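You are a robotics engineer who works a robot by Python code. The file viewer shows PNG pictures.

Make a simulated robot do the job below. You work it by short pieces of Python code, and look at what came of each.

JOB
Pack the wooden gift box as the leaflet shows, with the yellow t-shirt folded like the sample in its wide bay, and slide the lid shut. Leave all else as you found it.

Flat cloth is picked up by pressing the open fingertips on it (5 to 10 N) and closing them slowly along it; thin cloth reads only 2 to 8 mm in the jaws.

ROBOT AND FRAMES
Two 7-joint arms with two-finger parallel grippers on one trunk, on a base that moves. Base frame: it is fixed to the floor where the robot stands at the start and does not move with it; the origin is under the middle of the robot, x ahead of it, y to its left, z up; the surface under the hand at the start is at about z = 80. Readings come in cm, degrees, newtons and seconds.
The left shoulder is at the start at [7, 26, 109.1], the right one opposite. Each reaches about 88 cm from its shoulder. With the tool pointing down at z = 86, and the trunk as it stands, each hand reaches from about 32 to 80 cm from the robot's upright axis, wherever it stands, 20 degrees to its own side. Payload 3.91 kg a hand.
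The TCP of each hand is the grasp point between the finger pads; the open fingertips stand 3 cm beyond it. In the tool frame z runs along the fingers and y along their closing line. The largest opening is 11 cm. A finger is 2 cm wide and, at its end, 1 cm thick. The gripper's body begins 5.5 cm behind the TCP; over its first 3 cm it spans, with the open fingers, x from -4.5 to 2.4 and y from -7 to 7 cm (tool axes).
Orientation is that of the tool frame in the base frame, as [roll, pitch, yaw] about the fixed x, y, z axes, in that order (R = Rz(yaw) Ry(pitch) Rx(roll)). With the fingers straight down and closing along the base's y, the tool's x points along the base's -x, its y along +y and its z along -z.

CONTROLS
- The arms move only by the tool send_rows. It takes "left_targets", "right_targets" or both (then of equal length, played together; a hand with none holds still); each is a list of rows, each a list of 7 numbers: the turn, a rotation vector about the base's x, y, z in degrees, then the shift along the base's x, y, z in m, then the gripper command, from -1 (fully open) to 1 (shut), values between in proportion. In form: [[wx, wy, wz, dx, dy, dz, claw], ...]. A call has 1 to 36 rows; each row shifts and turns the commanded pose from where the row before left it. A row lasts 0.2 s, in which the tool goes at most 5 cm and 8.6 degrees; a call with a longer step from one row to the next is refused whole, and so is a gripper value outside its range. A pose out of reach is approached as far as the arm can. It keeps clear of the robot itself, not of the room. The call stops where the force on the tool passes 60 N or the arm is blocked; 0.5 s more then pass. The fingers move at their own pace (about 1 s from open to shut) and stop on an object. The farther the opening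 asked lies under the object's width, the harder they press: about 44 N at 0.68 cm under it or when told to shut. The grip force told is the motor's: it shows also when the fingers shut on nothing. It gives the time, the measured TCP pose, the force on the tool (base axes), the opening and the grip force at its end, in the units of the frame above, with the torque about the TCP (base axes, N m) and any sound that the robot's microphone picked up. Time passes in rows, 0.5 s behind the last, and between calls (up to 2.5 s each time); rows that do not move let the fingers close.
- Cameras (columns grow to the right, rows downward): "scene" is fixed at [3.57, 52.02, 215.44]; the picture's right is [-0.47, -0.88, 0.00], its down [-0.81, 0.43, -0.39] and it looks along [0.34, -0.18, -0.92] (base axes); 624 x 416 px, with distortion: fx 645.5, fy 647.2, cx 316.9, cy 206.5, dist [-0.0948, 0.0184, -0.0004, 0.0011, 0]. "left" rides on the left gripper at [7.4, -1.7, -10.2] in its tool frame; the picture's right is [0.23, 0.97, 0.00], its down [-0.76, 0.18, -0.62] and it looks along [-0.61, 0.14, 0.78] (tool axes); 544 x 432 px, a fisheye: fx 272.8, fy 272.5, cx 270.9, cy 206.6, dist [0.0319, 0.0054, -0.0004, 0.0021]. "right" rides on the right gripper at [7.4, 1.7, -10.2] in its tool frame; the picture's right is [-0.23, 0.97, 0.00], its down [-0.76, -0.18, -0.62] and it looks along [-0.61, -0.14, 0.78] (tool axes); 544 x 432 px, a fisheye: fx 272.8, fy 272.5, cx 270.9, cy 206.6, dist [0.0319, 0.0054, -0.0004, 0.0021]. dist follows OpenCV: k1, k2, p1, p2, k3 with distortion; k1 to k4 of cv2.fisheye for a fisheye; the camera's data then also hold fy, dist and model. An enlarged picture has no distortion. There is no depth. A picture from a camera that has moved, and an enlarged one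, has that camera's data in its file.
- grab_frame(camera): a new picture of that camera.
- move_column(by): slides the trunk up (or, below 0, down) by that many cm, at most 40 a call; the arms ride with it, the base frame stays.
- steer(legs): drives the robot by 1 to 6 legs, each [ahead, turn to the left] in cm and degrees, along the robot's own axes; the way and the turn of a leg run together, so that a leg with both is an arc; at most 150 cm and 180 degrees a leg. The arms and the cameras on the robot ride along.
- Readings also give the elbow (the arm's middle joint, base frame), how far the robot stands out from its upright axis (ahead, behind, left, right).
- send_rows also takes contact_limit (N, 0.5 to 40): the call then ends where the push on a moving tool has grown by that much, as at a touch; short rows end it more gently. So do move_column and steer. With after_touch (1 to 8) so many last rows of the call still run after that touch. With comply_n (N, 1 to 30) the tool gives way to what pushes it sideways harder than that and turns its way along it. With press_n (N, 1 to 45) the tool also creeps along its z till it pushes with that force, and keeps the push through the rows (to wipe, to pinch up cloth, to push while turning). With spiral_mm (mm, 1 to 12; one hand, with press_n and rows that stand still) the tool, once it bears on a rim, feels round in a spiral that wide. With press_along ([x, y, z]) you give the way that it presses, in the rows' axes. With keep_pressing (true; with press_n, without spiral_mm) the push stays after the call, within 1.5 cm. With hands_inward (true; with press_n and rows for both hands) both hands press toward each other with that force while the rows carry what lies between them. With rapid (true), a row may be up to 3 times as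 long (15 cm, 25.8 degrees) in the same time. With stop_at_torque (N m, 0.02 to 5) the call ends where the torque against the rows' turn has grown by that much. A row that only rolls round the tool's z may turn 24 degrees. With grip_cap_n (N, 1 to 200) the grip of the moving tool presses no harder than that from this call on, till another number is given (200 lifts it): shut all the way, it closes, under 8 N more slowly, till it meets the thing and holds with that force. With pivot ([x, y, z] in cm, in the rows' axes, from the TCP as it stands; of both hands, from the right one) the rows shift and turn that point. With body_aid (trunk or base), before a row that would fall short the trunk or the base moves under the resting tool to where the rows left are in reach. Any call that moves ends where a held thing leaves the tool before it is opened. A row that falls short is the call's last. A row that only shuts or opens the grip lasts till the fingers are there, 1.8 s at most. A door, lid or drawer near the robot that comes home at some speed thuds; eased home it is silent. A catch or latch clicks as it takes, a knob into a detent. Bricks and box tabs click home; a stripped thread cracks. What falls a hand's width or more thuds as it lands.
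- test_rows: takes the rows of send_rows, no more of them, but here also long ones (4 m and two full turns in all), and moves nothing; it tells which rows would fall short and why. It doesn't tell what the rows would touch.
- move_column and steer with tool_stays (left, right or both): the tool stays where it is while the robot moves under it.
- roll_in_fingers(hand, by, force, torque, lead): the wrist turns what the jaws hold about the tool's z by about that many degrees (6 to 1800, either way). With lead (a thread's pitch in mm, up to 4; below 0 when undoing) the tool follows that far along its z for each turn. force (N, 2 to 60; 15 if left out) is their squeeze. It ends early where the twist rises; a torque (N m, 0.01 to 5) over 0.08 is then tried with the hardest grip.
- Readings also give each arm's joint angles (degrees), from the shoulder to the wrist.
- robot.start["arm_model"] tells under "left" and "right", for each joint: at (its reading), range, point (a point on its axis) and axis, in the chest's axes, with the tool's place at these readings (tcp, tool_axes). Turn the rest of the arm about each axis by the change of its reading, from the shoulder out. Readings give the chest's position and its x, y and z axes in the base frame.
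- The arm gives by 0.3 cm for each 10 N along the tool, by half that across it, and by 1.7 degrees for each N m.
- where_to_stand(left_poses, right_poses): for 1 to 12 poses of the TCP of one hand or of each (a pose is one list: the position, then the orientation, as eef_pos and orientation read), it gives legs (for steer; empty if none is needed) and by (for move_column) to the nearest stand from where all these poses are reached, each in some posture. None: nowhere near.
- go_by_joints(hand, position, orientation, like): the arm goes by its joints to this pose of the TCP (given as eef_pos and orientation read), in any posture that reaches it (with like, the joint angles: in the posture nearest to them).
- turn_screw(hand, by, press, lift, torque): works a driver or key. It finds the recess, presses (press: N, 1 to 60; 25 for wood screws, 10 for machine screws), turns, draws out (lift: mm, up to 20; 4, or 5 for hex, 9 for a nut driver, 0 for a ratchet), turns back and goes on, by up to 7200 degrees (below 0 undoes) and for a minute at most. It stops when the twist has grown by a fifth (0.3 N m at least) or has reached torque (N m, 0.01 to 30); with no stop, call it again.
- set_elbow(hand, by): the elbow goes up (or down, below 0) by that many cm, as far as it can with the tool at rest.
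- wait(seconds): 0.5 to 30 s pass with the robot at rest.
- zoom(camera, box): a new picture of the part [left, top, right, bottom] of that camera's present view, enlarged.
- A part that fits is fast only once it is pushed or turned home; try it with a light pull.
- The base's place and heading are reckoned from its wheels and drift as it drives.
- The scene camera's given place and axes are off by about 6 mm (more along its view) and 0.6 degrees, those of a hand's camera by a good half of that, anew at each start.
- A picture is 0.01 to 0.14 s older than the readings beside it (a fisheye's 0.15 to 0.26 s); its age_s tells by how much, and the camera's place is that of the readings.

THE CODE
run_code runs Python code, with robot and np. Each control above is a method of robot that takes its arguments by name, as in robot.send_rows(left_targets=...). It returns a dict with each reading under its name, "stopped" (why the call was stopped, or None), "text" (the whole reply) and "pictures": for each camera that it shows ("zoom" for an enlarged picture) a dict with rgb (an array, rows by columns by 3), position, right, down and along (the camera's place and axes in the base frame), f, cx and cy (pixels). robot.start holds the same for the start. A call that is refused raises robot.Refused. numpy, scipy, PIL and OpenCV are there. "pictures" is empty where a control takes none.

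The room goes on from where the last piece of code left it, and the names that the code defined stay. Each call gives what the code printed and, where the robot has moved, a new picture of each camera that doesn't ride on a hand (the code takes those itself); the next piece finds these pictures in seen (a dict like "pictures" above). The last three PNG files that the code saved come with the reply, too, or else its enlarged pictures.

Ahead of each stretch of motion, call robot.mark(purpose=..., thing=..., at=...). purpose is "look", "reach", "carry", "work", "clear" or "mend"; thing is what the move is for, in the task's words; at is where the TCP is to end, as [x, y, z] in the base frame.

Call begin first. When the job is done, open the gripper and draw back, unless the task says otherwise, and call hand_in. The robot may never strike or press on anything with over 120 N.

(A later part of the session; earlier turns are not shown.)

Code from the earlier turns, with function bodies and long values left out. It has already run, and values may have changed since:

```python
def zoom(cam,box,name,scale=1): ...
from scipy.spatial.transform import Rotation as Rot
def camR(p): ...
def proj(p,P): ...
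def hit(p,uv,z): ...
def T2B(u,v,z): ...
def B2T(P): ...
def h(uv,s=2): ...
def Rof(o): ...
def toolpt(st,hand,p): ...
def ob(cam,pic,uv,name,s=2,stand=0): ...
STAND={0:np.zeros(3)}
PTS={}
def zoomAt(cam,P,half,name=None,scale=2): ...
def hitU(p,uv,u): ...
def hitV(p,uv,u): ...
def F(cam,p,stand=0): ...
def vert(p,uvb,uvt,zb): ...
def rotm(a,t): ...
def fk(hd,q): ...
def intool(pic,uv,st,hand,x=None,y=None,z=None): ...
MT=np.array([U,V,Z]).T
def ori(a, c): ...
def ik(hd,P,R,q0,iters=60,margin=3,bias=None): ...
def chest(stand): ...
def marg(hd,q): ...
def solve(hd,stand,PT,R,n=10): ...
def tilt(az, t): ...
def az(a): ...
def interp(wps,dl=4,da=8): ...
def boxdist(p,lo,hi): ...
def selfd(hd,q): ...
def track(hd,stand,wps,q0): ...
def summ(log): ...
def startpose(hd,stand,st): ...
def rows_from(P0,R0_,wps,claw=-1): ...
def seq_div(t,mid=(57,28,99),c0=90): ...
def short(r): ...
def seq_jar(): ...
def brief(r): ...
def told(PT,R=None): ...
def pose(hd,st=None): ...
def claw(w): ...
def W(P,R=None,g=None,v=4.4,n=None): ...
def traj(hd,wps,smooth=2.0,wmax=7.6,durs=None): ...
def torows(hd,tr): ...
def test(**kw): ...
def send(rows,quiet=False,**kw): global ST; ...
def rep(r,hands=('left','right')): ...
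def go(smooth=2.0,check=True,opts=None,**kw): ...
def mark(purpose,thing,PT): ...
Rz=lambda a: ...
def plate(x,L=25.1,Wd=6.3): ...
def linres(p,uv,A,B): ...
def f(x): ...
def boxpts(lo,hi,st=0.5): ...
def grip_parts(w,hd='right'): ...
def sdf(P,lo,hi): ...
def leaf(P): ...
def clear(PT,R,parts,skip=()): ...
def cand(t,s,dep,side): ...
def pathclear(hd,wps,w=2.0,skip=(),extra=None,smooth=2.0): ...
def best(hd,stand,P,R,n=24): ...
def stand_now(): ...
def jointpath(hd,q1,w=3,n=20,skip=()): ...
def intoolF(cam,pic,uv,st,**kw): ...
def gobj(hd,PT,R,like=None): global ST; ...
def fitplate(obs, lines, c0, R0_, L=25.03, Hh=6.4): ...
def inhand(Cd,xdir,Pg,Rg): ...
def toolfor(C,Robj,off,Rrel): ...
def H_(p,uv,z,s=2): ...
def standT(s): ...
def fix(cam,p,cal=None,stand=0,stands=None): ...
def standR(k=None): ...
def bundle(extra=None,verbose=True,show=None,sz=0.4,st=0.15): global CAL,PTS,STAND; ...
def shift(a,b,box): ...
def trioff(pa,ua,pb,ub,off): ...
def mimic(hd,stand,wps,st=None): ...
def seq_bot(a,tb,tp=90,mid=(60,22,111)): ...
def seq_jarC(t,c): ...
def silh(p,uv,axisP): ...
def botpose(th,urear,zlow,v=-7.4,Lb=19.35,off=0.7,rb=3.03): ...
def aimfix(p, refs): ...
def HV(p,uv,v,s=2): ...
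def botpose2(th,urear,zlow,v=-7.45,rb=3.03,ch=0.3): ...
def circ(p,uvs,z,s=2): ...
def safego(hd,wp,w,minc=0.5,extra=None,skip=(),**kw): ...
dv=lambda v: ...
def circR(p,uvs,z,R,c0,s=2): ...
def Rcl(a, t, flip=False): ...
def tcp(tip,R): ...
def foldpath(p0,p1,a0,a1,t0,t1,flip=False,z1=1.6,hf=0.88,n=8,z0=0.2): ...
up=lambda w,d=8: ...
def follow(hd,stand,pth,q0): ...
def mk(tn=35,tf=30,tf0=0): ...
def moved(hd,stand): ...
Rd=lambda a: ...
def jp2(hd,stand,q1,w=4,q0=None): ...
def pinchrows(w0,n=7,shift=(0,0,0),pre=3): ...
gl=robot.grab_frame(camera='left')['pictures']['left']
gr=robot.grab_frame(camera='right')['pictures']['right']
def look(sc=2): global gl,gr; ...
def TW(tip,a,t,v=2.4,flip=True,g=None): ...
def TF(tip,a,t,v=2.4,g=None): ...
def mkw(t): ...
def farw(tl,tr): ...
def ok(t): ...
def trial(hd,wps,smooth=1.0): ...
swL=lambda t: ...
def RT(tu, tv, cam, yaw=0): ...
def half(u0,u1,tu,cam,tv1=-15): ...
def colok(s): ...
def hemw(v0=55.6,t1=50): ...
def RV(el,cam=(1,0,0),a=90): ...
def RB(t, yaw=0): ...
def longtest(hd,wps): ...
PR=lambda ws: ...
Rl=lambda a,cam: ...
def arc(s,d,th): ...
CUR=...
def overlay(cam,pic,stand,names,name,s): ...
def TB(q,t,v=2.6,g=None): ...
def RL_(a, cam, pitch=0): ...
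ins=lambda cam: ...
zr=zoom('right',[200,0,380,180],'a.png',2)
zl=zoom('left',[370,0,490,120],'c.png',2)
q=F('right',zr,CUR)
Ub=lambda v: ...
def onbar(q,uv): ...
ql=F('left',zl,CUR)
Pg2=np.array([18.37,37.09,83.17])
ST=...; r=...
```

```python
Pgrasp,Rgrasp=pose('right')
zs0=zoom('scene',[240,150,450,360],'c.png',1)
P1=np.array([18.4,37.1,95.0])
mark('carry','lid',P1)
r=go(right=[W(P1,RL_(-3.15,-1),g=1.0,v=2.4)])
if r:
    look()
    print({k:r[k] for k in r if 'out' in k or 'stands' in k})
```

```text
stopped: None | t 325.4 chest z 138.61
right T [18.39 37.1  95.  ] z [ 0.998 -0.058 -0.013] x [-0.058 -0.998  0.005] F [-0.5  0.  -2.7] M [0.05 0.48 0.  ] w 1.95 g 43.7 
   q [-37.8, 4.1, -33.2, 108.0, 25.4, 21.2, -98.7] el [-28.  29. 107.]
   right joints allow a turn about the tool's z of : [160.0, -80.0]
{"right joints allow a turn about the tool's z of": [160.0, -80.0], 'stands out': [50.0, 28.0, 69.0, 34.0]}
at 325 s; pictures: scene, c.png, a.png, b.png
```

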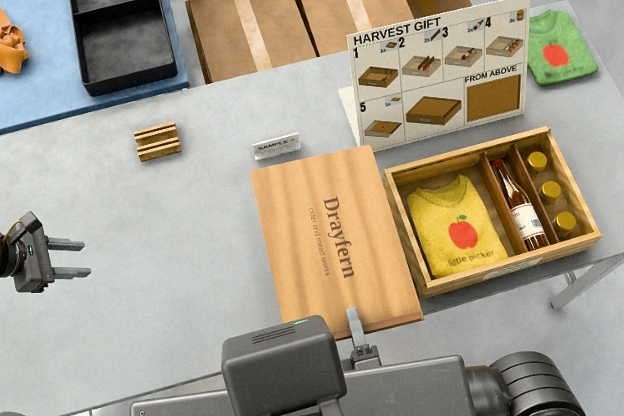

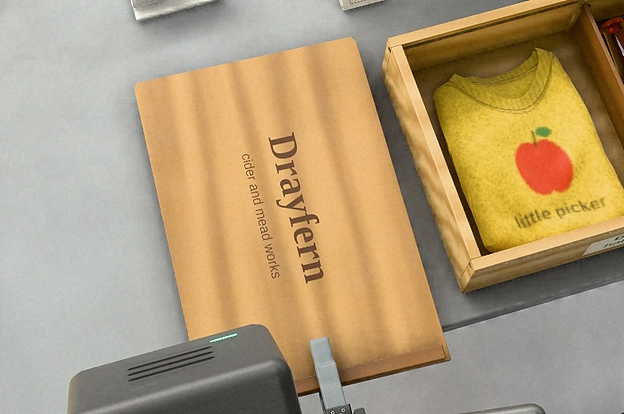

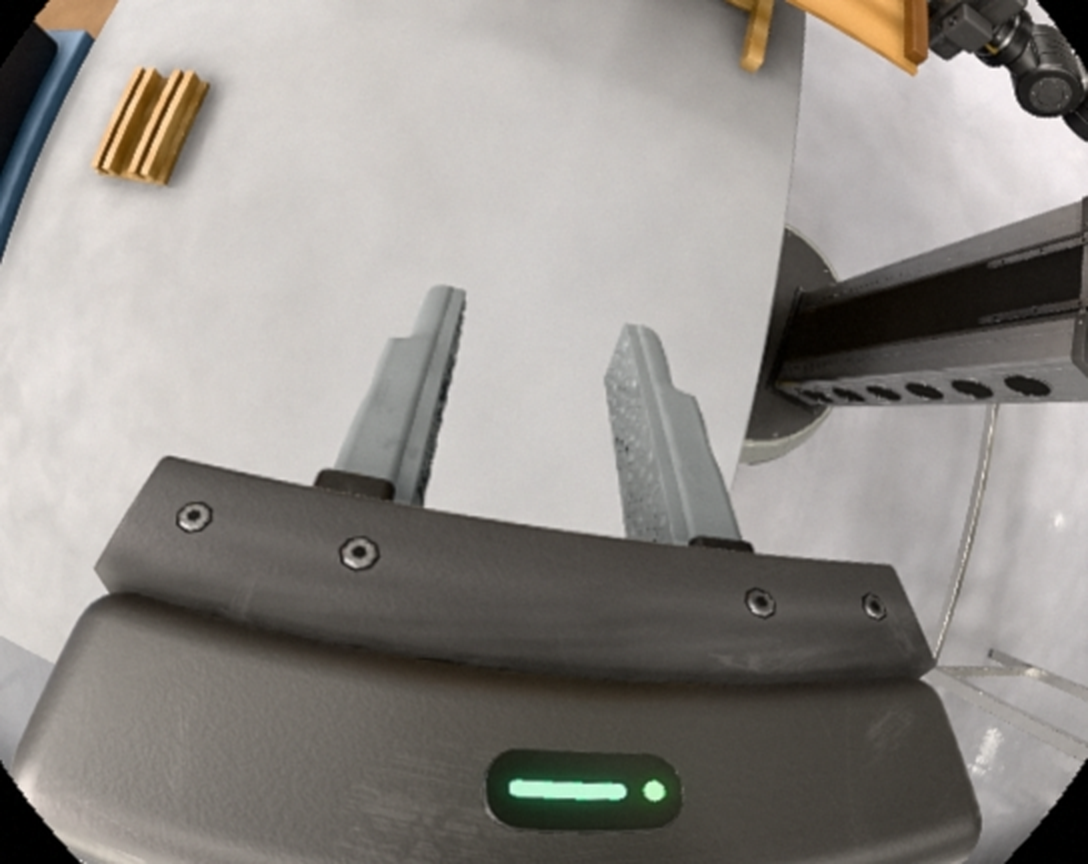

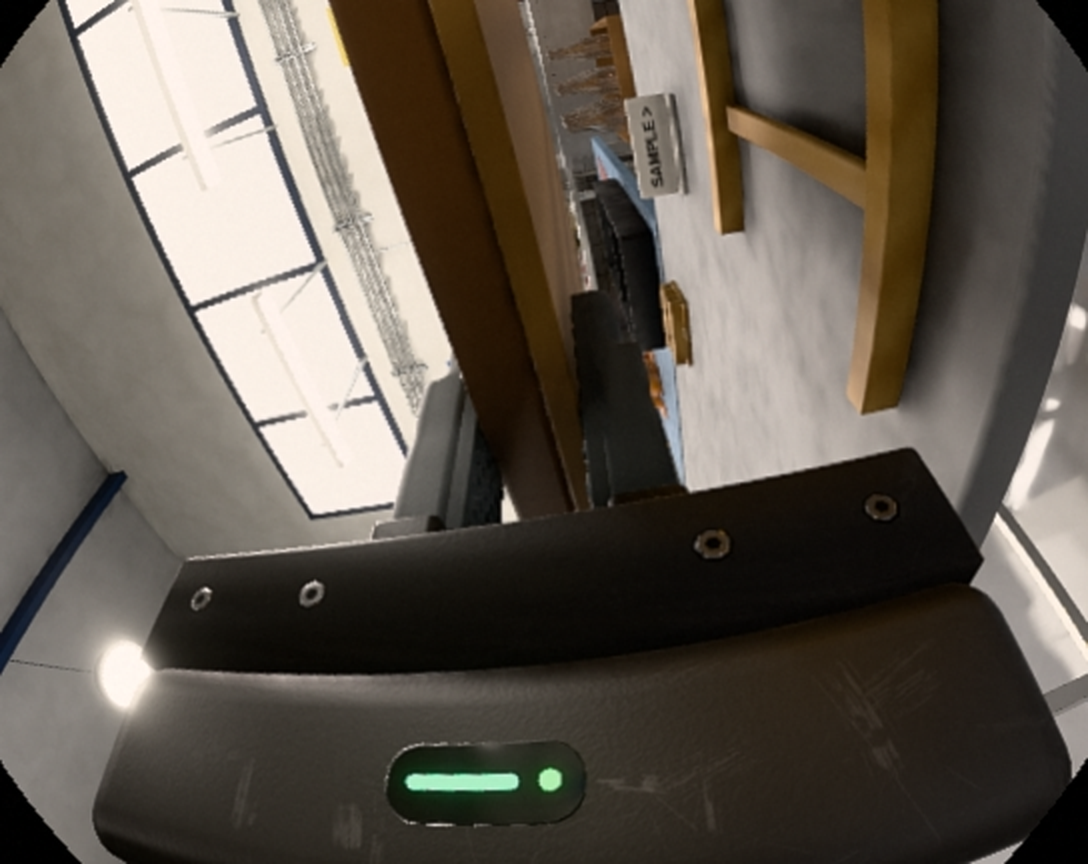

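```python
print(stand_now())
import re
def insert_wps(s):
    P0,R0=moved('right',s)
    a0=np.degrees(np.arctan2(*(MT.T@R0)[1::-1,2]))
    Pm=(P0+np.array([36.47,-60,94.5]))/2
    return [(Pm,RL_((a0+90)/2,-1)),(np.array([36.47,-60,93.]),RL_(90,-1)),(np.array([36.47,-59.5,88.9]),RL_(90,-1))]+[(np.array([36.47,v,88.9]),RL_(90,-1)) for v in (-50,-40,-30,-23)]+[(np.array([36.47,-30,89.5]),RL_(90,-1)),(np.array([36.47,-29,91.2]),RL_(90,-1)),(np.array([36.47,-22.5,91.2]),RL_(90,-1)),(np.array([34,-33,95]),RL_(90,-1))]
for s in [(-8,v,hh,138.6) for v in (-10,-15,-20,-25,-30,-35) for hh in (-20,-10,0,10)]:
    t=mimic('right',s,insert_wps(s))['text']
    print(s,ok(t),'' if ok(t) else t[:150].replace('\n',' '))
```

```text
(np.float64(-8.566333326656027), np.float64(53.36649692091258), np.float64(-8.322267063435664), 138.61)
(-8, -10, -20, 138.6) False right hand would fall short: row 2, 3, 4, 5, 6 (row 2: the arm is stretched; short by 6.1 cm and 18.0 degrees; another posture of the arm reaches the 
(-8, -10, -10, 138.6) False right hand would fall short: row 2, 3, 4, 5 (row 2: the arm is stretched; short by 4.8 cm and 12.0 degrees; another posture of the arm reaches the las
(-8, -10, 0, 138.6) False right hand would fall short: row 2, 3, 4 (row 2: joint 6 at its end (1 is at the shoulder); short by 3.4 cm and 8.0 degrees; another posture of the ar
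(-8, -10, 10, 138.6) False right hand would fall short: row 2, 3, 4 (row 2: joint 6 at its end (1 is at the shoulder); short by 3.0 cm and 5.0 degrees; another posture of the ar
(-8, -15, -20, 138.6) False right hand would fall short: row 2, 3, 4, 5, 6 (row 2: the arm is stretched; short by 4.2 cm and 14.0 degrees; another posture of the arm reaches the 
(-8, -15, -10, 138.6) False right hand would fall short: row 2, 3, 4, 5 (row 2: the arm is stretched; short by 2.6 cm and 7.0 degrees; another posture of the arm reaches the last
(-8, -15, 0, 138.6) False right hand would fall short: row 2, 3, 4 (row 2: joint 6 at its end (1 is at the shoulder); short by 1.1 cm and 3.0 degrees; another posture of the ar
(-8, -15, 10, 138.6) False right hand would fall short: row 3 (row 3: joint 6 at its end (1 is at the shoulder); short by 4.2 cm and 1.0 degrees; another posture of the arm reac
(-8, -20, -20, 138.6) False right hand would fall short: row 2, 3, 4, 5 (row 2: the arm is stretched; short by 2.6 cm and 10.0 degrees; another posture of the arm reaches the las
(-8, -20, -10, 138.6) False right hand would fall short: row 2, 3, 4 (row 2: the arm is stretched; short by 0.8 cm and 2.0 degrees; another posture of the arm reaches the last po
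(-8, -20, 0, 138.6) False right hand would fall short: row 3 (row 3: joint 6 at its end (1 is at the shoulder); short by 2.1 cm and 0.0 degrees; another posture of the arm reac
(-8, -20, 10, 138.6) True 
(-8, -25, -20, 138.6) False right hand would fall short: row 2, 3, 4, 5 (row 2: the arm is stretched; short by 1.3 cm and 5.0 degrees; another posture of the arm reaches the last
(-8, -25, -10, 138.6) False right hand would fall short: row 3 (row 3: the arm is stretched; short by 2.2 cm and 0.0 degrees; another posture of the arm reaches the last pose; wi
(-8, -25, 0, 138.6) True 
(-8, -25, 10, 138.6) True 
(-8, -30, -20, 138.6) False right hand would fall short: row 3, 4, 7, 8 (row 3: the arm is stretched; short by 4.2 cm and 0.0 degrees; another posture of the arm reaches the last
(-8, -30, -10, 138.6) True 
(-8, -30, 0, 138.6) True 
(-8, -30, 10, 138.6) True 
(-8, -35, -20, 138.6) False right hand would fall short: row 3, 4, 6, 7, 8, 10 (row 3: the arm is stretched; short by 2.0 cm and 0.0 degrees; another posture of the arm reaches t
(-8, -35, -10, 138.6) True 
(-8, -35, 0, 138.6) True 
(-8, -35, 10, 138.6) True
at 325 s; pictures: scene
```

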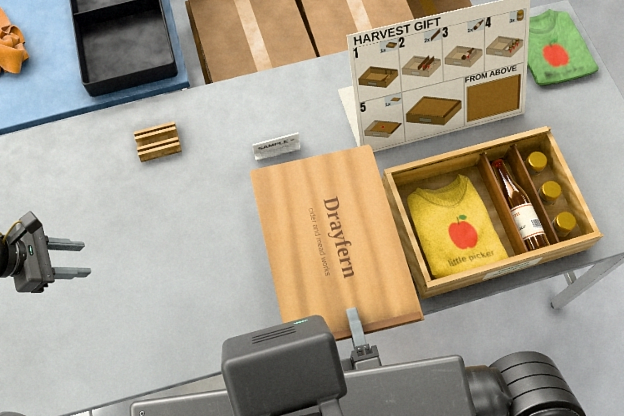

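```python
qs=F('scene',seen['scene'])
print('leg foot',B2T(hit(qs,(555,304),0)).round(1),'left elbow',B2T(ST['left_elbow']).round())
s0=stand_now()
mark('carry','lid',moved('right',(s0[0],s0[1],-90,s0[3]))[0])
r=robot.steer(legs=[[0,-81.7]]); ST=r; rep(r); print(stand_now())
look()
```

```text
leg foot [ 24.5 -42.9   0. ] left elbow [ 18. 112. 138.]
stopped: None | t 329.5 chest z 138.61
left T [ 27.77   6.83 108.29] z [-0.628 -0.116 -0.769] x [-0.754 -0.151  0.639] F [-0.3 -0.1 -0.2] M [ 0.   -0.06  0.02] w 4.18 g 0.0 
   q [89.4, 74.6, -109.5, 107.7, -42.2, 22.0, -131.5] el [ 51.  32. 137.]
right T [-20.91  23.78  94.87] z [ 0.064 -0.998 -0.005] x [-0.998 -0.064  0.006] F [ 0.   0.3 -2.6] M [ 0.51  0.   -0.02] w 1.95 g 44.1 
   q [-37.7, 4.1, -33.2, 107.5, 25.3, 22.2, -98.3] el [-37.  68. 107.]
(np.float64(-8.317767100183676), np.float64(52.73087874372813), np.float64(-91.42226706343567), 138.61)
at 330 s; pictures: scene, a.png, b.png
```

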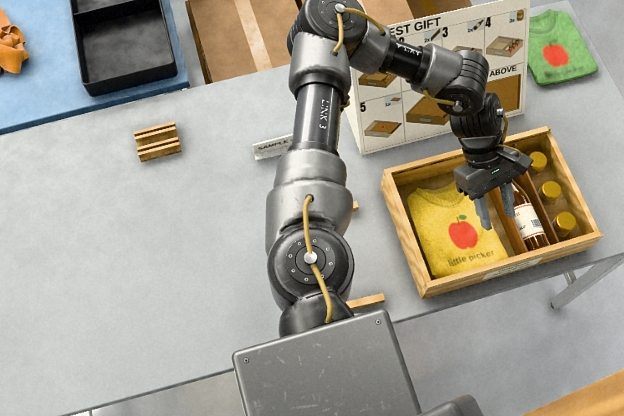

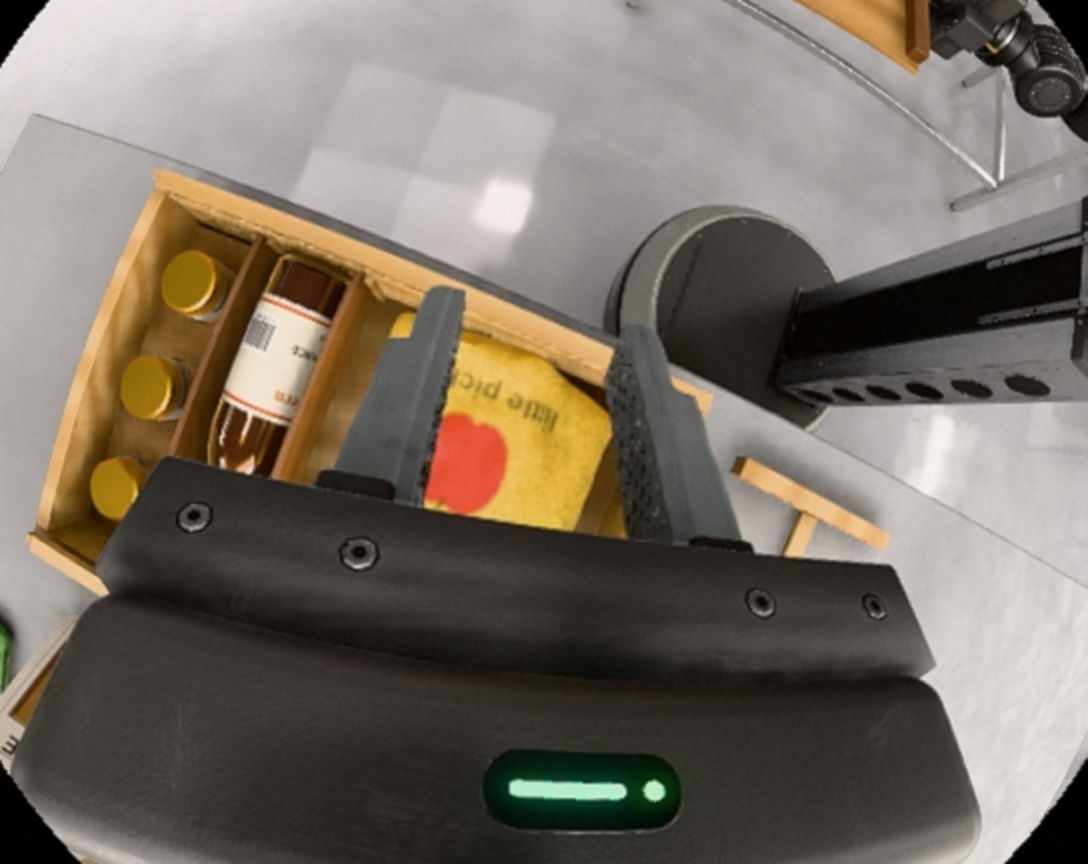

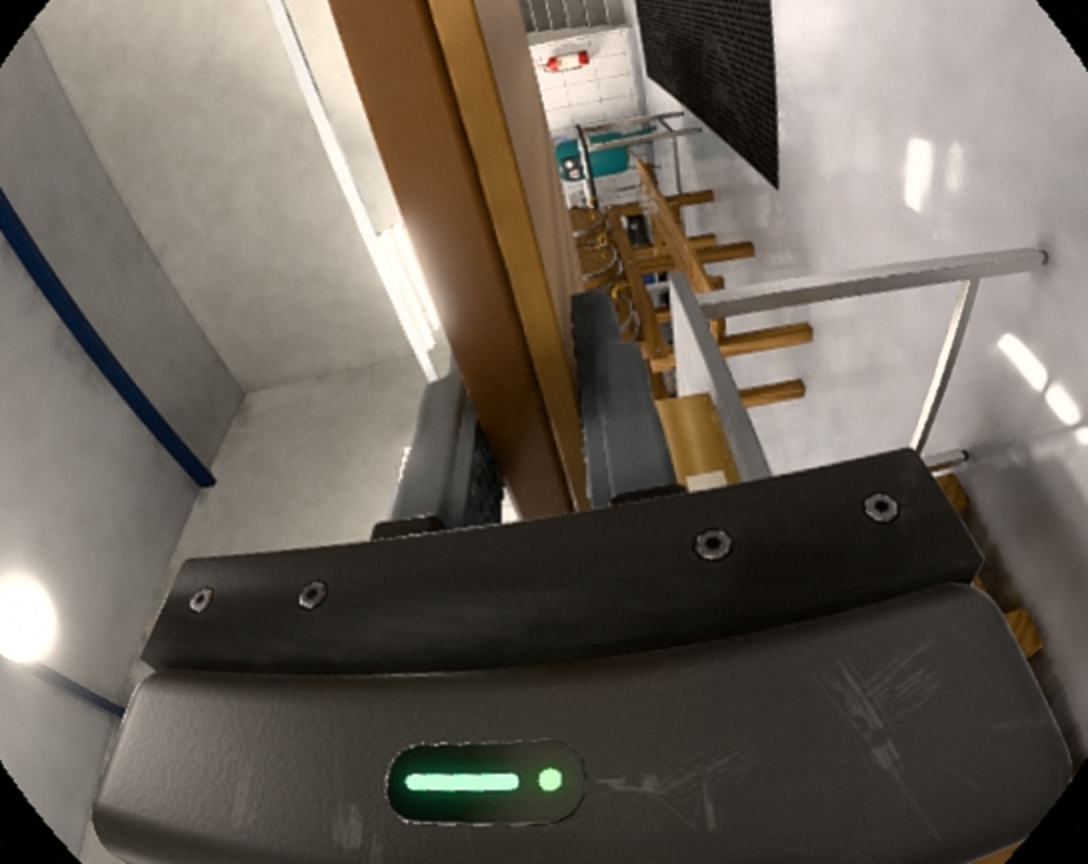

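```python
qr=F('right',gr,CUR); ql=F('left',gl,CUR)
for nm,uv in [('bench leg',(808,333)),('bench leg',(802,388)),('bench leg',(751,249)),('mat',(778,187)),('table leg',(1046,257)),('table leg2',(966,457))]:
    print(nm,B2T(hit(qr,h(uv,2),0)).round())
for nm,uv in [('back table leg',(953,207)),('back table leg',(632,5)),('back leg',(965,84))]:
    print(nm,B2T(hit(ql,h(uv,2),0)).round())
overlay('left',gl,CUR,['bFLo','bFRo','bNLo','bNRo','bNRi','bFRi'],'a.png',2)
zz=zoom('right',[250,60,430,240],'b.png',2)
```

```text
bench leg [ 120. -155.    0.]
bench leg [ 153. -155.    0.]
bench leg [ 117. -236.    0.]
mat [  65. -195.   -0.]
table leg [ 22. -43.   0.]
table leg2 [ 83. -44.   0.]
back table leg [-92. 126.   0.]
back table leg [-94.   4.   0.]
back leg [-153.  128.    0.]
at 330 s; pictures: a.png, b.png
```

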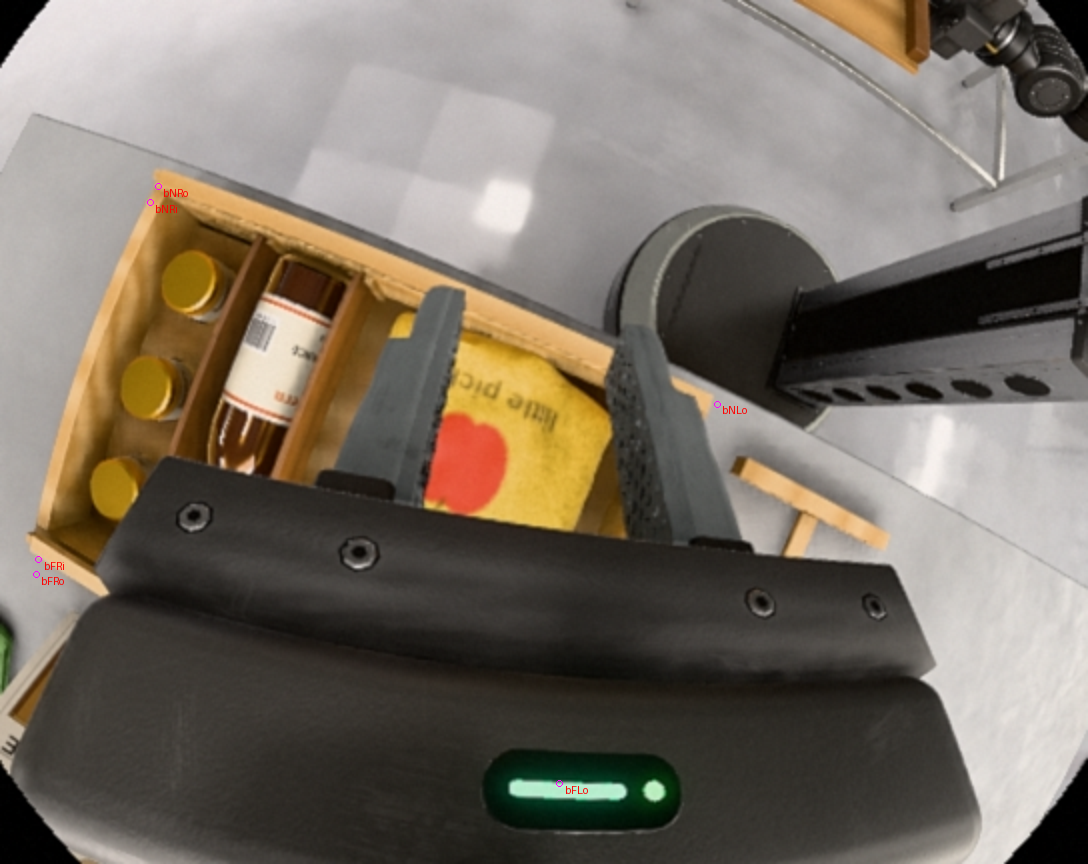

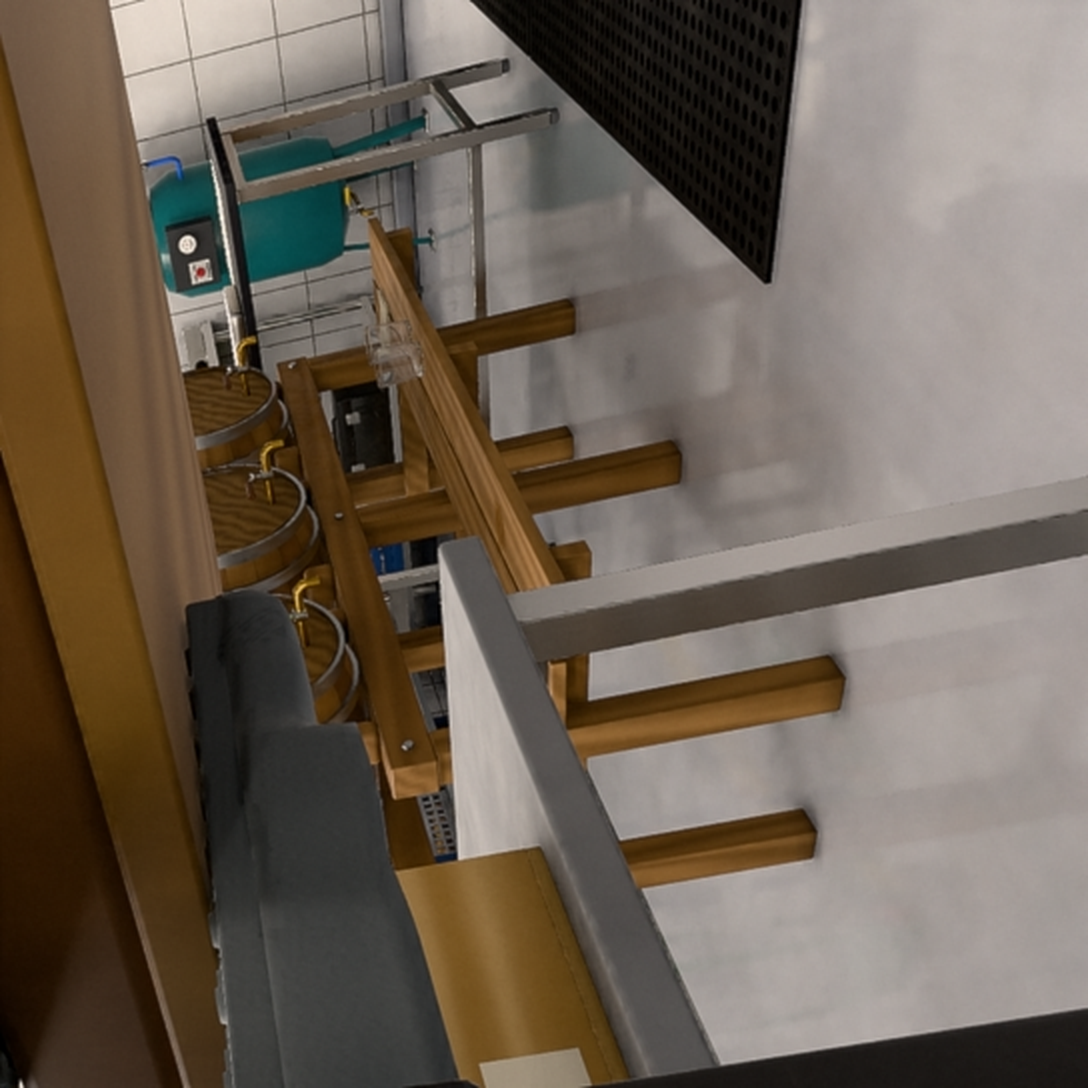

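```python
mark('carry','lid',moved('right',(-10.4,-32,9,138.6))[0])
r=robot.steer(legs=[[85,0],[0,100]]); ST=r; rep(r); print(stand_now())
look()
```

```text
stopped: None | t 338.3 chest z 138.61
left T [ 27.58  12.15 108.33] z [ 0.242 -0.589 -0.771] x [ 0.296 -0.712  0.636] F [-0.3 -0.5 -0.4] M [ 0.06 -0.04  0.07] w 4.18 g 0.0 
   q [89.4, 74.6, -109.4, 107.6, -42.3, 22.0, -131.4] el [ -3.  32. 137.]
right T [ 20.66 -38.95  94.63] z [ 0.965  0.262 -0.001] x [ 0.262 -0.965  0.004] F [-0.3 -0.1 -2.6] M [-0.11  0.5  -0.01] w 1.95 g 43.8 
   q [-37.7, 4.2, -33.1, 107.4, 25.4, 22.3, -98.3] el [-21. -61. 107.]
(np.float64(-9.90193939096055), np.float64(-32.101673129085796), np.float64(10.177732936564338), 138.61)
at 338 s; pictures: scene, a.png, b.png
```

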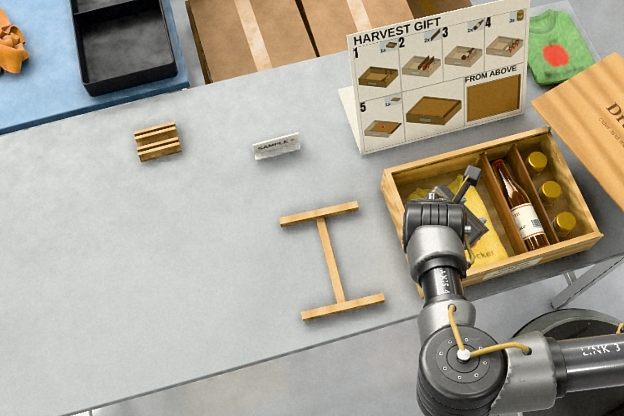

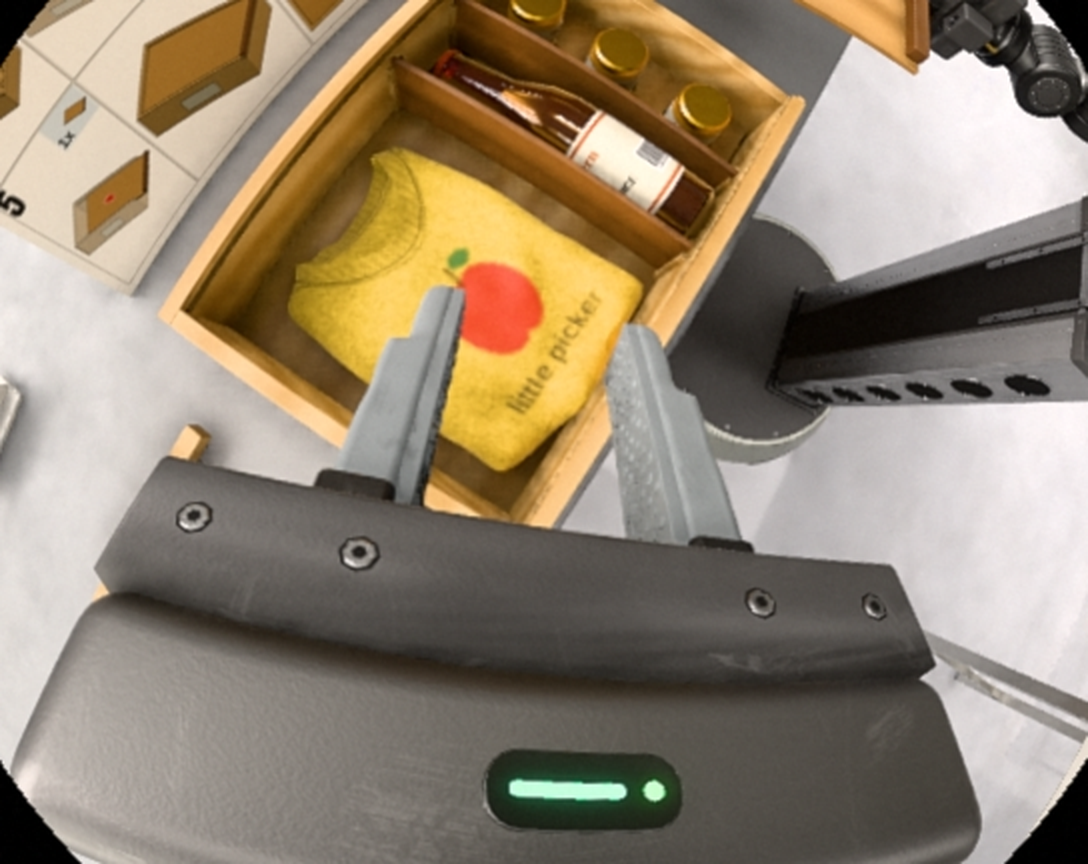

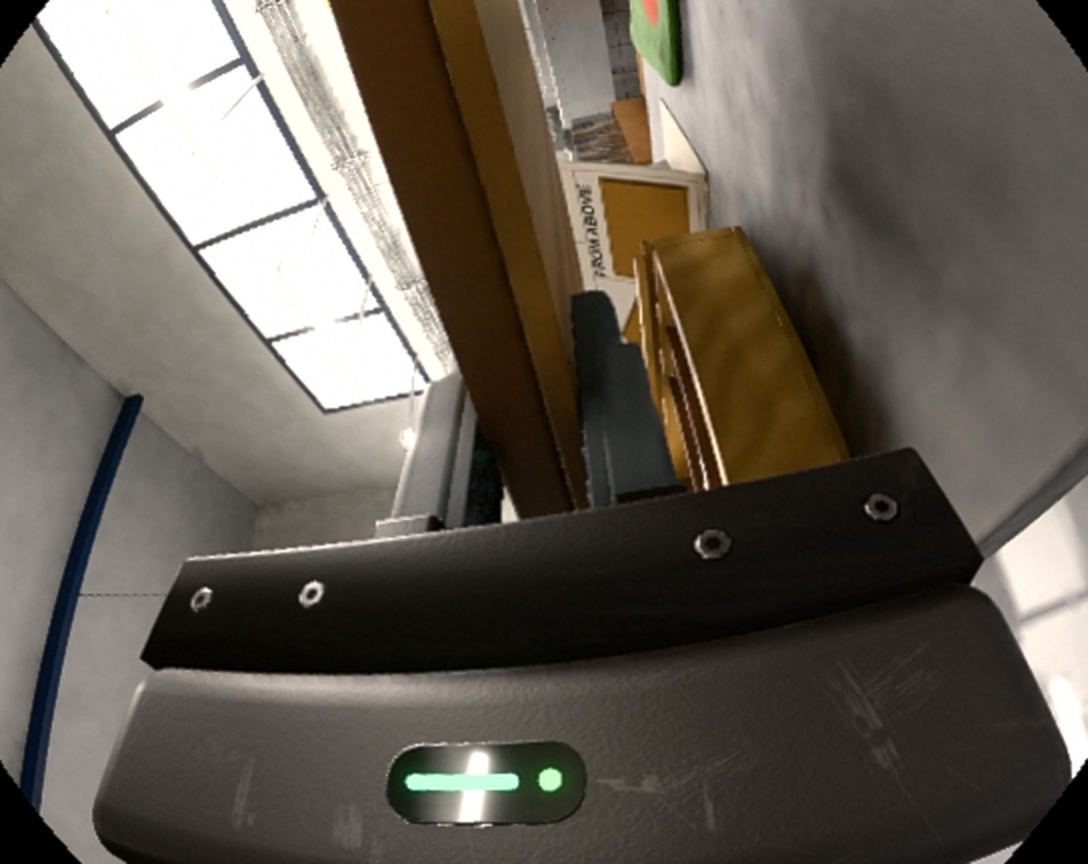

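```python
STAND[6]=STAND[CUR].copy(); CUR=6
gl6,gr6=gl,gr
zA=zoom('left',[60,120,130,190],'a.png',2)
zB=zoom('left',[360,20,430,90],'b.png',2)
zC=zoom('right',[300,85,390,175],'c.png',2)
for cam,p,ns in (('left',zA,['bFLo','bFLi']),('left',zB,['bNRo','bNRi']),('right',zC,['bFRo','bFRi'])):
    for n in ns: print(n,(proj(F(cam,p,CUR),PTS[n])[0]*2).round(),B2T(PTS[n]).round(2))
```

```text
bFLo [178. 574.] [50.38 19.93 89.41]
bFLi [349. 543.] [49.16 18.69 89.42]
bNRo [456. 511.] [ 22.56 -19.22  89.39]
bNRi [391. 457.] [ 23.75 -19.24  89.39]
bFRo [167. 548.] [ 50.42 -19.32  89.37]
bFRi [179. 597.] [ 49.19 -19.3   89.38]
at 338 s; pictures: a.png, b.png, c.png
```

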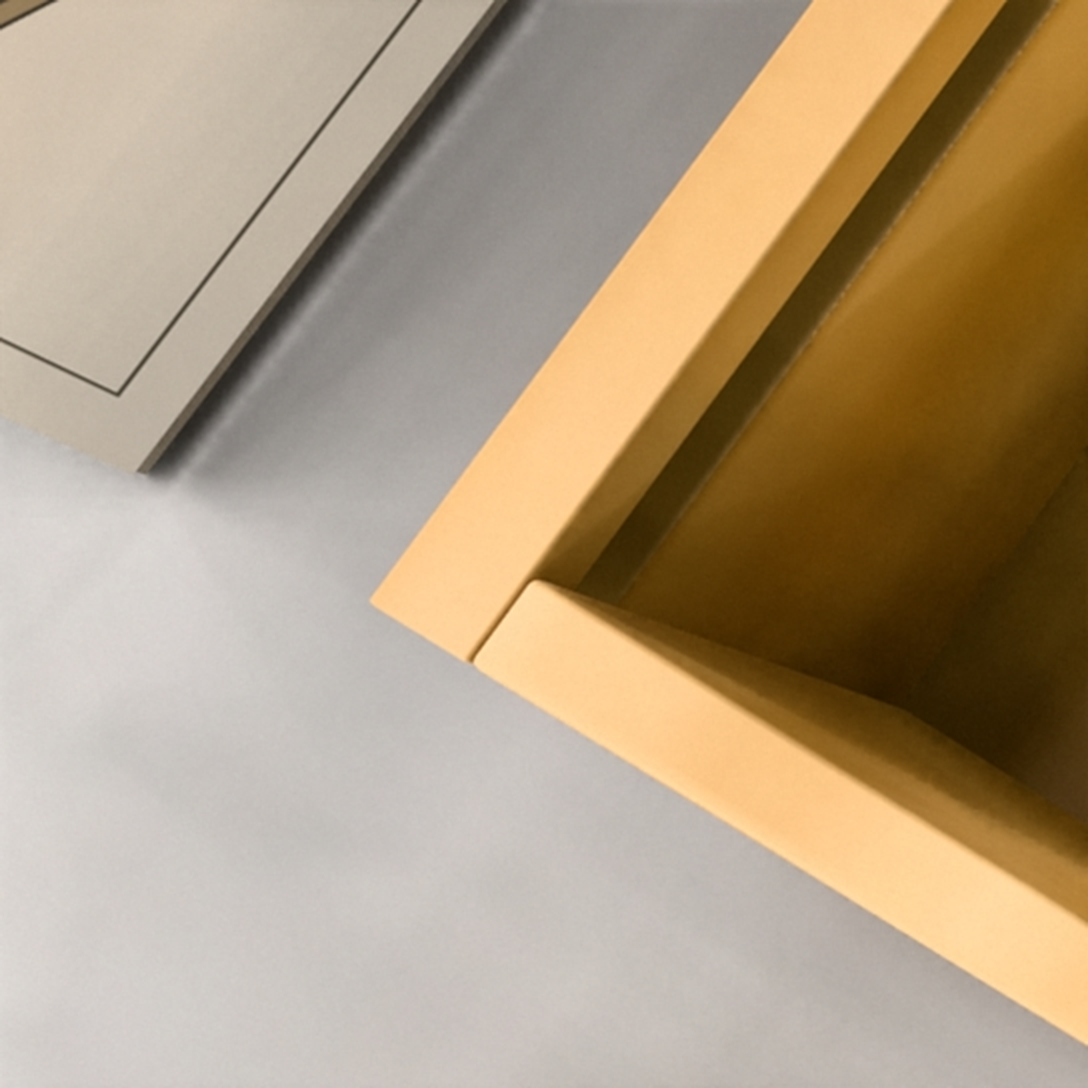

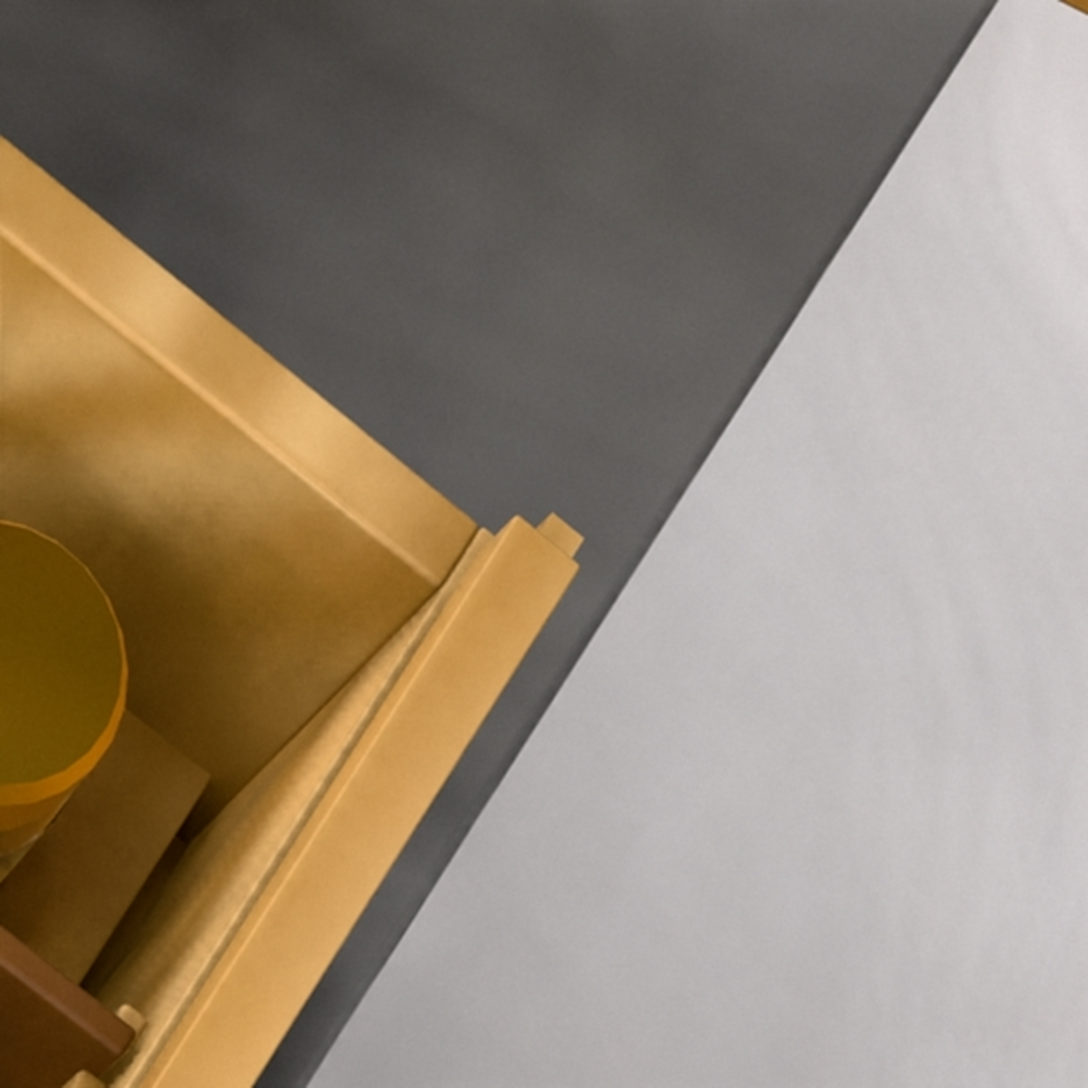

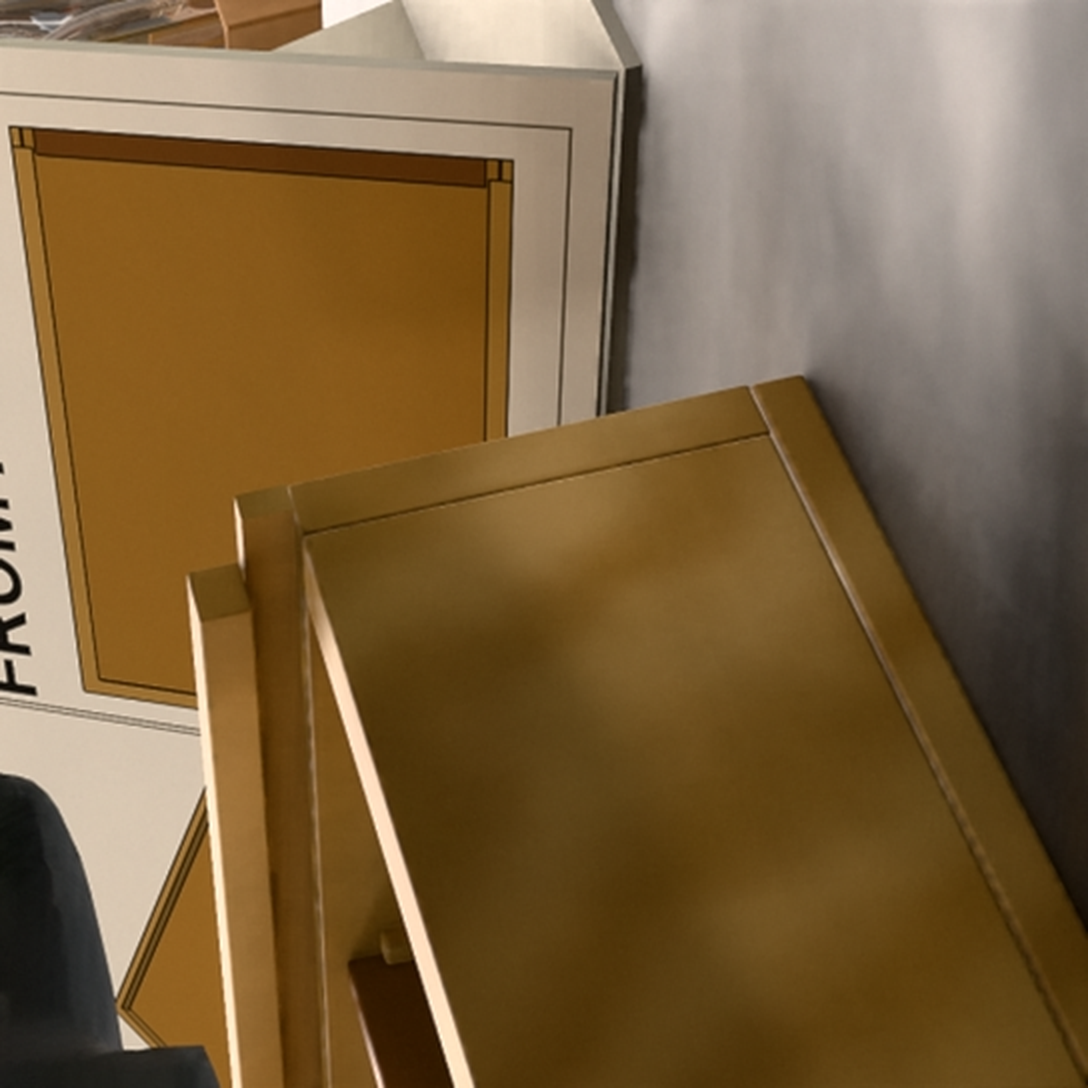

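```python
ob('left',zA,(370,600),'bFLo',2,6); ob('left',zA,(536,578),'bFLi',2,6)
ob('left',zB,(579,566),'bNRo',2,6); ob('left',zB,(517,516),'bNRi',2,6)
ob('right',zC,(187,575),'bFRo',2,6); ob('right',zC,(199,622),'bFRi',2,6)
bundle(show=['bFLo','bFLi','bNRo','bNRi','bFRo','bFRi','bNLo','bNLi'])
print(stand_now(),pose('right')[0])
q=F('right',zC,6)
for nm,uv,v in [('lip bottom inner',(250,612),-19.3),('lip bottom outer',(239,564),-19.3),('guide top outer',(234,495),-20.5),('guide bottom outer',(289,486),-20.5),('ledge inner',(302,535),-20.5),('floor top',(750,386),-20.5),('box bottom',(803,376),-20.5)]:
    print(nm,B2T(hitV(q,h(uv,2),v)).round(2),B2T(hitU(q,h(uv,2),50.4)).round(2))
q=F('left',zB,6)
for nm,uv,z_ in [('guide outer',(584,540),88.6),('guide inner',(553,513),88.6),('wall outer',(480,527),87.85),('wall inner',(441,586),87.85)]:
    print(nm,B2T(hit(q,h(uv,2),z_)).round(2))
```

```text
cost 188.4 tip [0.96 2.49] {'scene': [-0.32, 0.51, 1.09, 0.25, -0.05, -0.14], 'left': [0.38, 0.34, -0.0, 0.13, -0.03, -0.07], 'right': [0.12, -0.17, -0.01, 0.02, 0.0, -0.01]} {1: [0.94, -1.13, -0.09, -0.02, -0.23, -0.09], 2: [1.11, -1.28, -0.08, 0.13, -0.07, 0.09], 3: [1.66, -1.46, 0.54, -0.16, 0.01, -0.18], 4: [0.0, 0.0, 0.0, -0.0, 0.0, -0.0], 5: [1.47, -1.04, 0.11, 0.23, 0.18, -0.1], 6: [3.37, -0.77, 0.35, 0.15, 0.04, 0.08]}
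bFLo [50.4  19.93 89.4 ] [0.1, 0.03, 0.06, 0.01, 0.14, 0.03, 0.01]
bFLi [49.17 18.72 89.42] [0.05, 0.04, 0.14, 0.14, 0.11, 0.07]
bNRo [ 22.56 -19.23  89.38] [0.05, 0.03, 0.0]
bNRi [ 23.73 -19.23  89.38] [0.03, 0.02, 0.05]
bFRo [ 50.45 -19.36  89.35] [0.1, 0.04, 0.05, 0.08, 0.01, 0.03]
bFRi [ 49.24 -19.34  89.36] [0.05, 0.06, 0.16, 0.4, 0.08, 0.05, 0.1]
bNLo [22.61 19.9  89.39] [0.04, 0.05, 0.07]
bNLi [23.83 18.75 89.38] [0.03, 0.09, 0.09]
(np.float64(-8.135500521480468), np.float64(-31.840982431045123), np.float64(10.447560698976567), 138.61) [ 22.70213007 -38.22317161  94.82876615]
lip bottom inner [ 49.41 -19.3   88.58] [ 50.4  -18.47  88.45]
lip bottom outer [ 50.57 -19.3   88.55] [ 50.4  -19.44  88.57]
guide top outer [ 50.69 -20.5   88.53] [ 50.4  -20.72  88.57]
guide bottom outer [ 50.61 -20.5   87.71] [ 50.4  -20.67  87.74]
ledge inner [ 49.43 -20.5   87.74] [ 50.4  -19.72  87.59]
floor top [ 50.58 -20.5   80.92] [ 50.4  -20.64  80.98]
box bottom [ 50.55 -20.5   80.16] [ 50.4  -20.61  80.22]
guide outer [ 22.5  -20.42  88.6 ]
guide inner [ 23.1  -20.44  88.6 ]
wall outer [ 23.75 -20.32  87.85]
wall inner [ 23.77 -19.2   87.85]
at 338 s; pictures: none, as the robot has not moved
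```

```python
# lid frame at the grasp: origin = bar-end centre at the board's bottom, x along the lid, y to its left
Rl0=Rot.from_euler('z',-3.15,degrees=True).as_matrix(); Ol0=np.array([16.42,37.2,82.17])
Rt0=MT.T@Rgrasp
LIDt=(Rt0.T@(Ol0-Pgrasp),Rt0.T@Rl0); print(LIDt[0].round(2),LIDt[1].round(4))
def lidpose(P=None,R=None):
    if P is None: P,R=pose('right')
    Rt=MT.T@R; return P+Rt@LIDt[0],Rt@LIDt[1]
def lidtool(lead,yaw=89.85,pitch=0,roll=0):
    Rl=Rot.from_euler('ZYX',[yaw,pitch,roll],degrees=True).as_matrix(); O=np.array(lead)-Rl@np.array([39.05,0,0])
    Rt=Rl@LIDt[1].T; return O-Rt@LIDt[0],MT@Rt
gx=np.array([[x,y,z_] for x in np.linspace(0,39.05,27) for y in np.linspace(-13.2,13.2,19) for z_ in (0,0.6)])
lidpts=LIDt[0]+gx@LIDt[1].T
Pa,Ra=lidtool((36.48,-22.4,88.15))
P0,R0=pose('right')
wps=[W((P0+Pa)/2*[1,1,0]+[0,0,94.3],RL_(52,-1),g=1.0),W(Pa+[0,-0.5,3.5],Ra,g=1.0),W(Pa,Ra,g=1.0,v=1.5)]
print(Pa,trial('right',wps,2.0)); print(pathclear('right',wps,2.0,skip=('lid','bar'),extra={'LID':lidpts}))
tr,_=traj('right',wps,2.0)
for P,R,g in tr: 
    O,Rl=lidpose(P,R); print(P.round(1),round(np.degrees(np.arctan2(Rl[1,0],Rl[0,0])),1),(O+Rl@[39.05,13.2,0]).round(1),(O+Rl@[39.05,-13.2,0]).round(1))
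```

```text
[ 0.05  1.03 -1.98] [[-0.003  -1.     -0.002 ]
 [-0.0026  0.002  -1.    ]
 [ 1.     -0.003  -0.0026]]
[ 36.34008144 -59.46226812  89.17537397] every row is in reach
(15, [((1.96, 'LID', 'rightw'), 15), ((2.02, 'LID', 'near'), 14), ((2.16, 'LID', 'near'), 13)])
[ 23.  -38.8  94.8] 17.5 [ 54.5 -15.1  93.6] [ 62.4 -40.3  93.8]
[ 24.  -40.3  94.7] 22.7 [ 53.1 -13.9  93.6] [ 63.3 -38.2  93.7]
[ 25.3 -42.3  94.6] 29.7 [ 51.  -12.5  93.5] [ 64.1 -35.5  93.6]
[ 26.6 -44.4  94.5] 36.8 [ 48.5 -11.6  93.4] [ 64.3 -32.8  93.6]
[ 28.  -46.4  94.4] 43.8 [ 45.6 -11.3  93.4] [ 63.9 -30.3  93.5]
[ 29.3 -48.5  94.3] 50.9 [ 42.4 -11.4  93.3] [ 62.9 -28.1  93.4]
[ 30.6 -50.6  94. ] 58.0 [ 39.  -12.2  93.1] [ 61.4 -26.1  93.1]
[ 31.9 -52.7  93.7] 65.2 [ 35.5 -13.5  92.8] [ 59.5 -24.6  92.8]
[ 33.2 -54.8  93.4] 72.3 [ 31.9 -15.5  92.4] [ 57.1 -23.5  92.5]
[ 34.5 -56.9  93.1] 79.4 [ 28.3 -18.   92.1] [ 54.3 -22.9  92.1]
[ 35.6 -58.8  92.7] 86.0 [ 25.1 -20.9  91.7] [ 51.5 -22.8  91.7]
[ 36.3 -59.7  91.9] 89.4 [ 23.5 -22.5  90.8] [ 49.9 -22.8  90.8]
[ 36.3 -59.7  90.6] 89.8 [ 23.3 -22.6  89.5] [ 49.7 -22.6  89.5]
[ 36.3 -59.5  89.5] 89.8 [ 23.3 -22.4  88.5] [ 49.7 -22.5  88.5]
[ 36.3 -59.5  89.2] 89.8 [ 23.3 -22.4  88.1] [ 49.7 -22.4  88.1]
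at 338 s; pictures: scene
```

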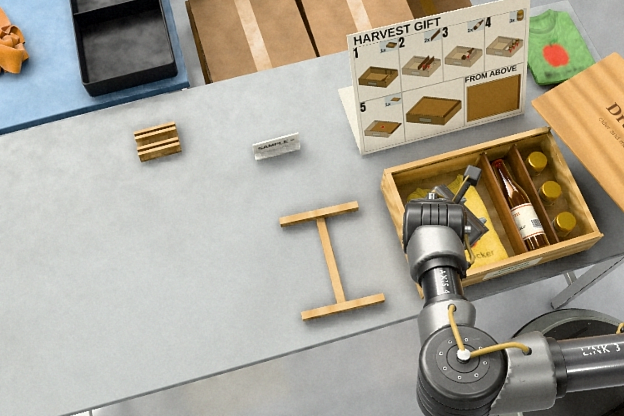

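```python
O,Rl=lidpose(); qs=F('scene',seen['scene'])
e=proj(qs,T2B(*(O+Rl@[38.6,13.0,0.6])))[0]; print(e, 'seen at (531,101)')
if np.hypot(*(e-[531.5,101]))<5:
    mark('carry','lid',Pa)
    r=go(right=wps)
    if r:
        O,Rl=lidpose(); print((O+Rl@[39.05,13.2,0]).round(2),(O+Rl@[39.05,-13.2,0]).round(2),Rot.from_matrix(Rl).as_euler('ZYX',degrees=True).round(2))
        look()
```

```text
[532.00595621 103.45660369] seen at (531,101)
stopped: None | t 342.1 chest z 138.61
right T [ 36.31 -59.55  89.14] z [ 0.011  1.    -0.003] x [ 1.    -0.011  0.004] F [-0.4  0.2 -3. ] M [-0.41 -0.03 -0.02] w 1.95 g 43.8 
   q [23.0, 50.0, -68.0, 55.5, -27.4, 78.0, -78.3] el [ 16. -81. 115.]
   right joints allow a turn about the tool's z of : [230.0, -180.0]
[ 23.47 -22.38  88.02] [ 49.87 -22.6   88.17] [ 8.952e+01  3.000e-02 -3.300e-01]
at 342 s; pictures: scene, a.png, b.png
```

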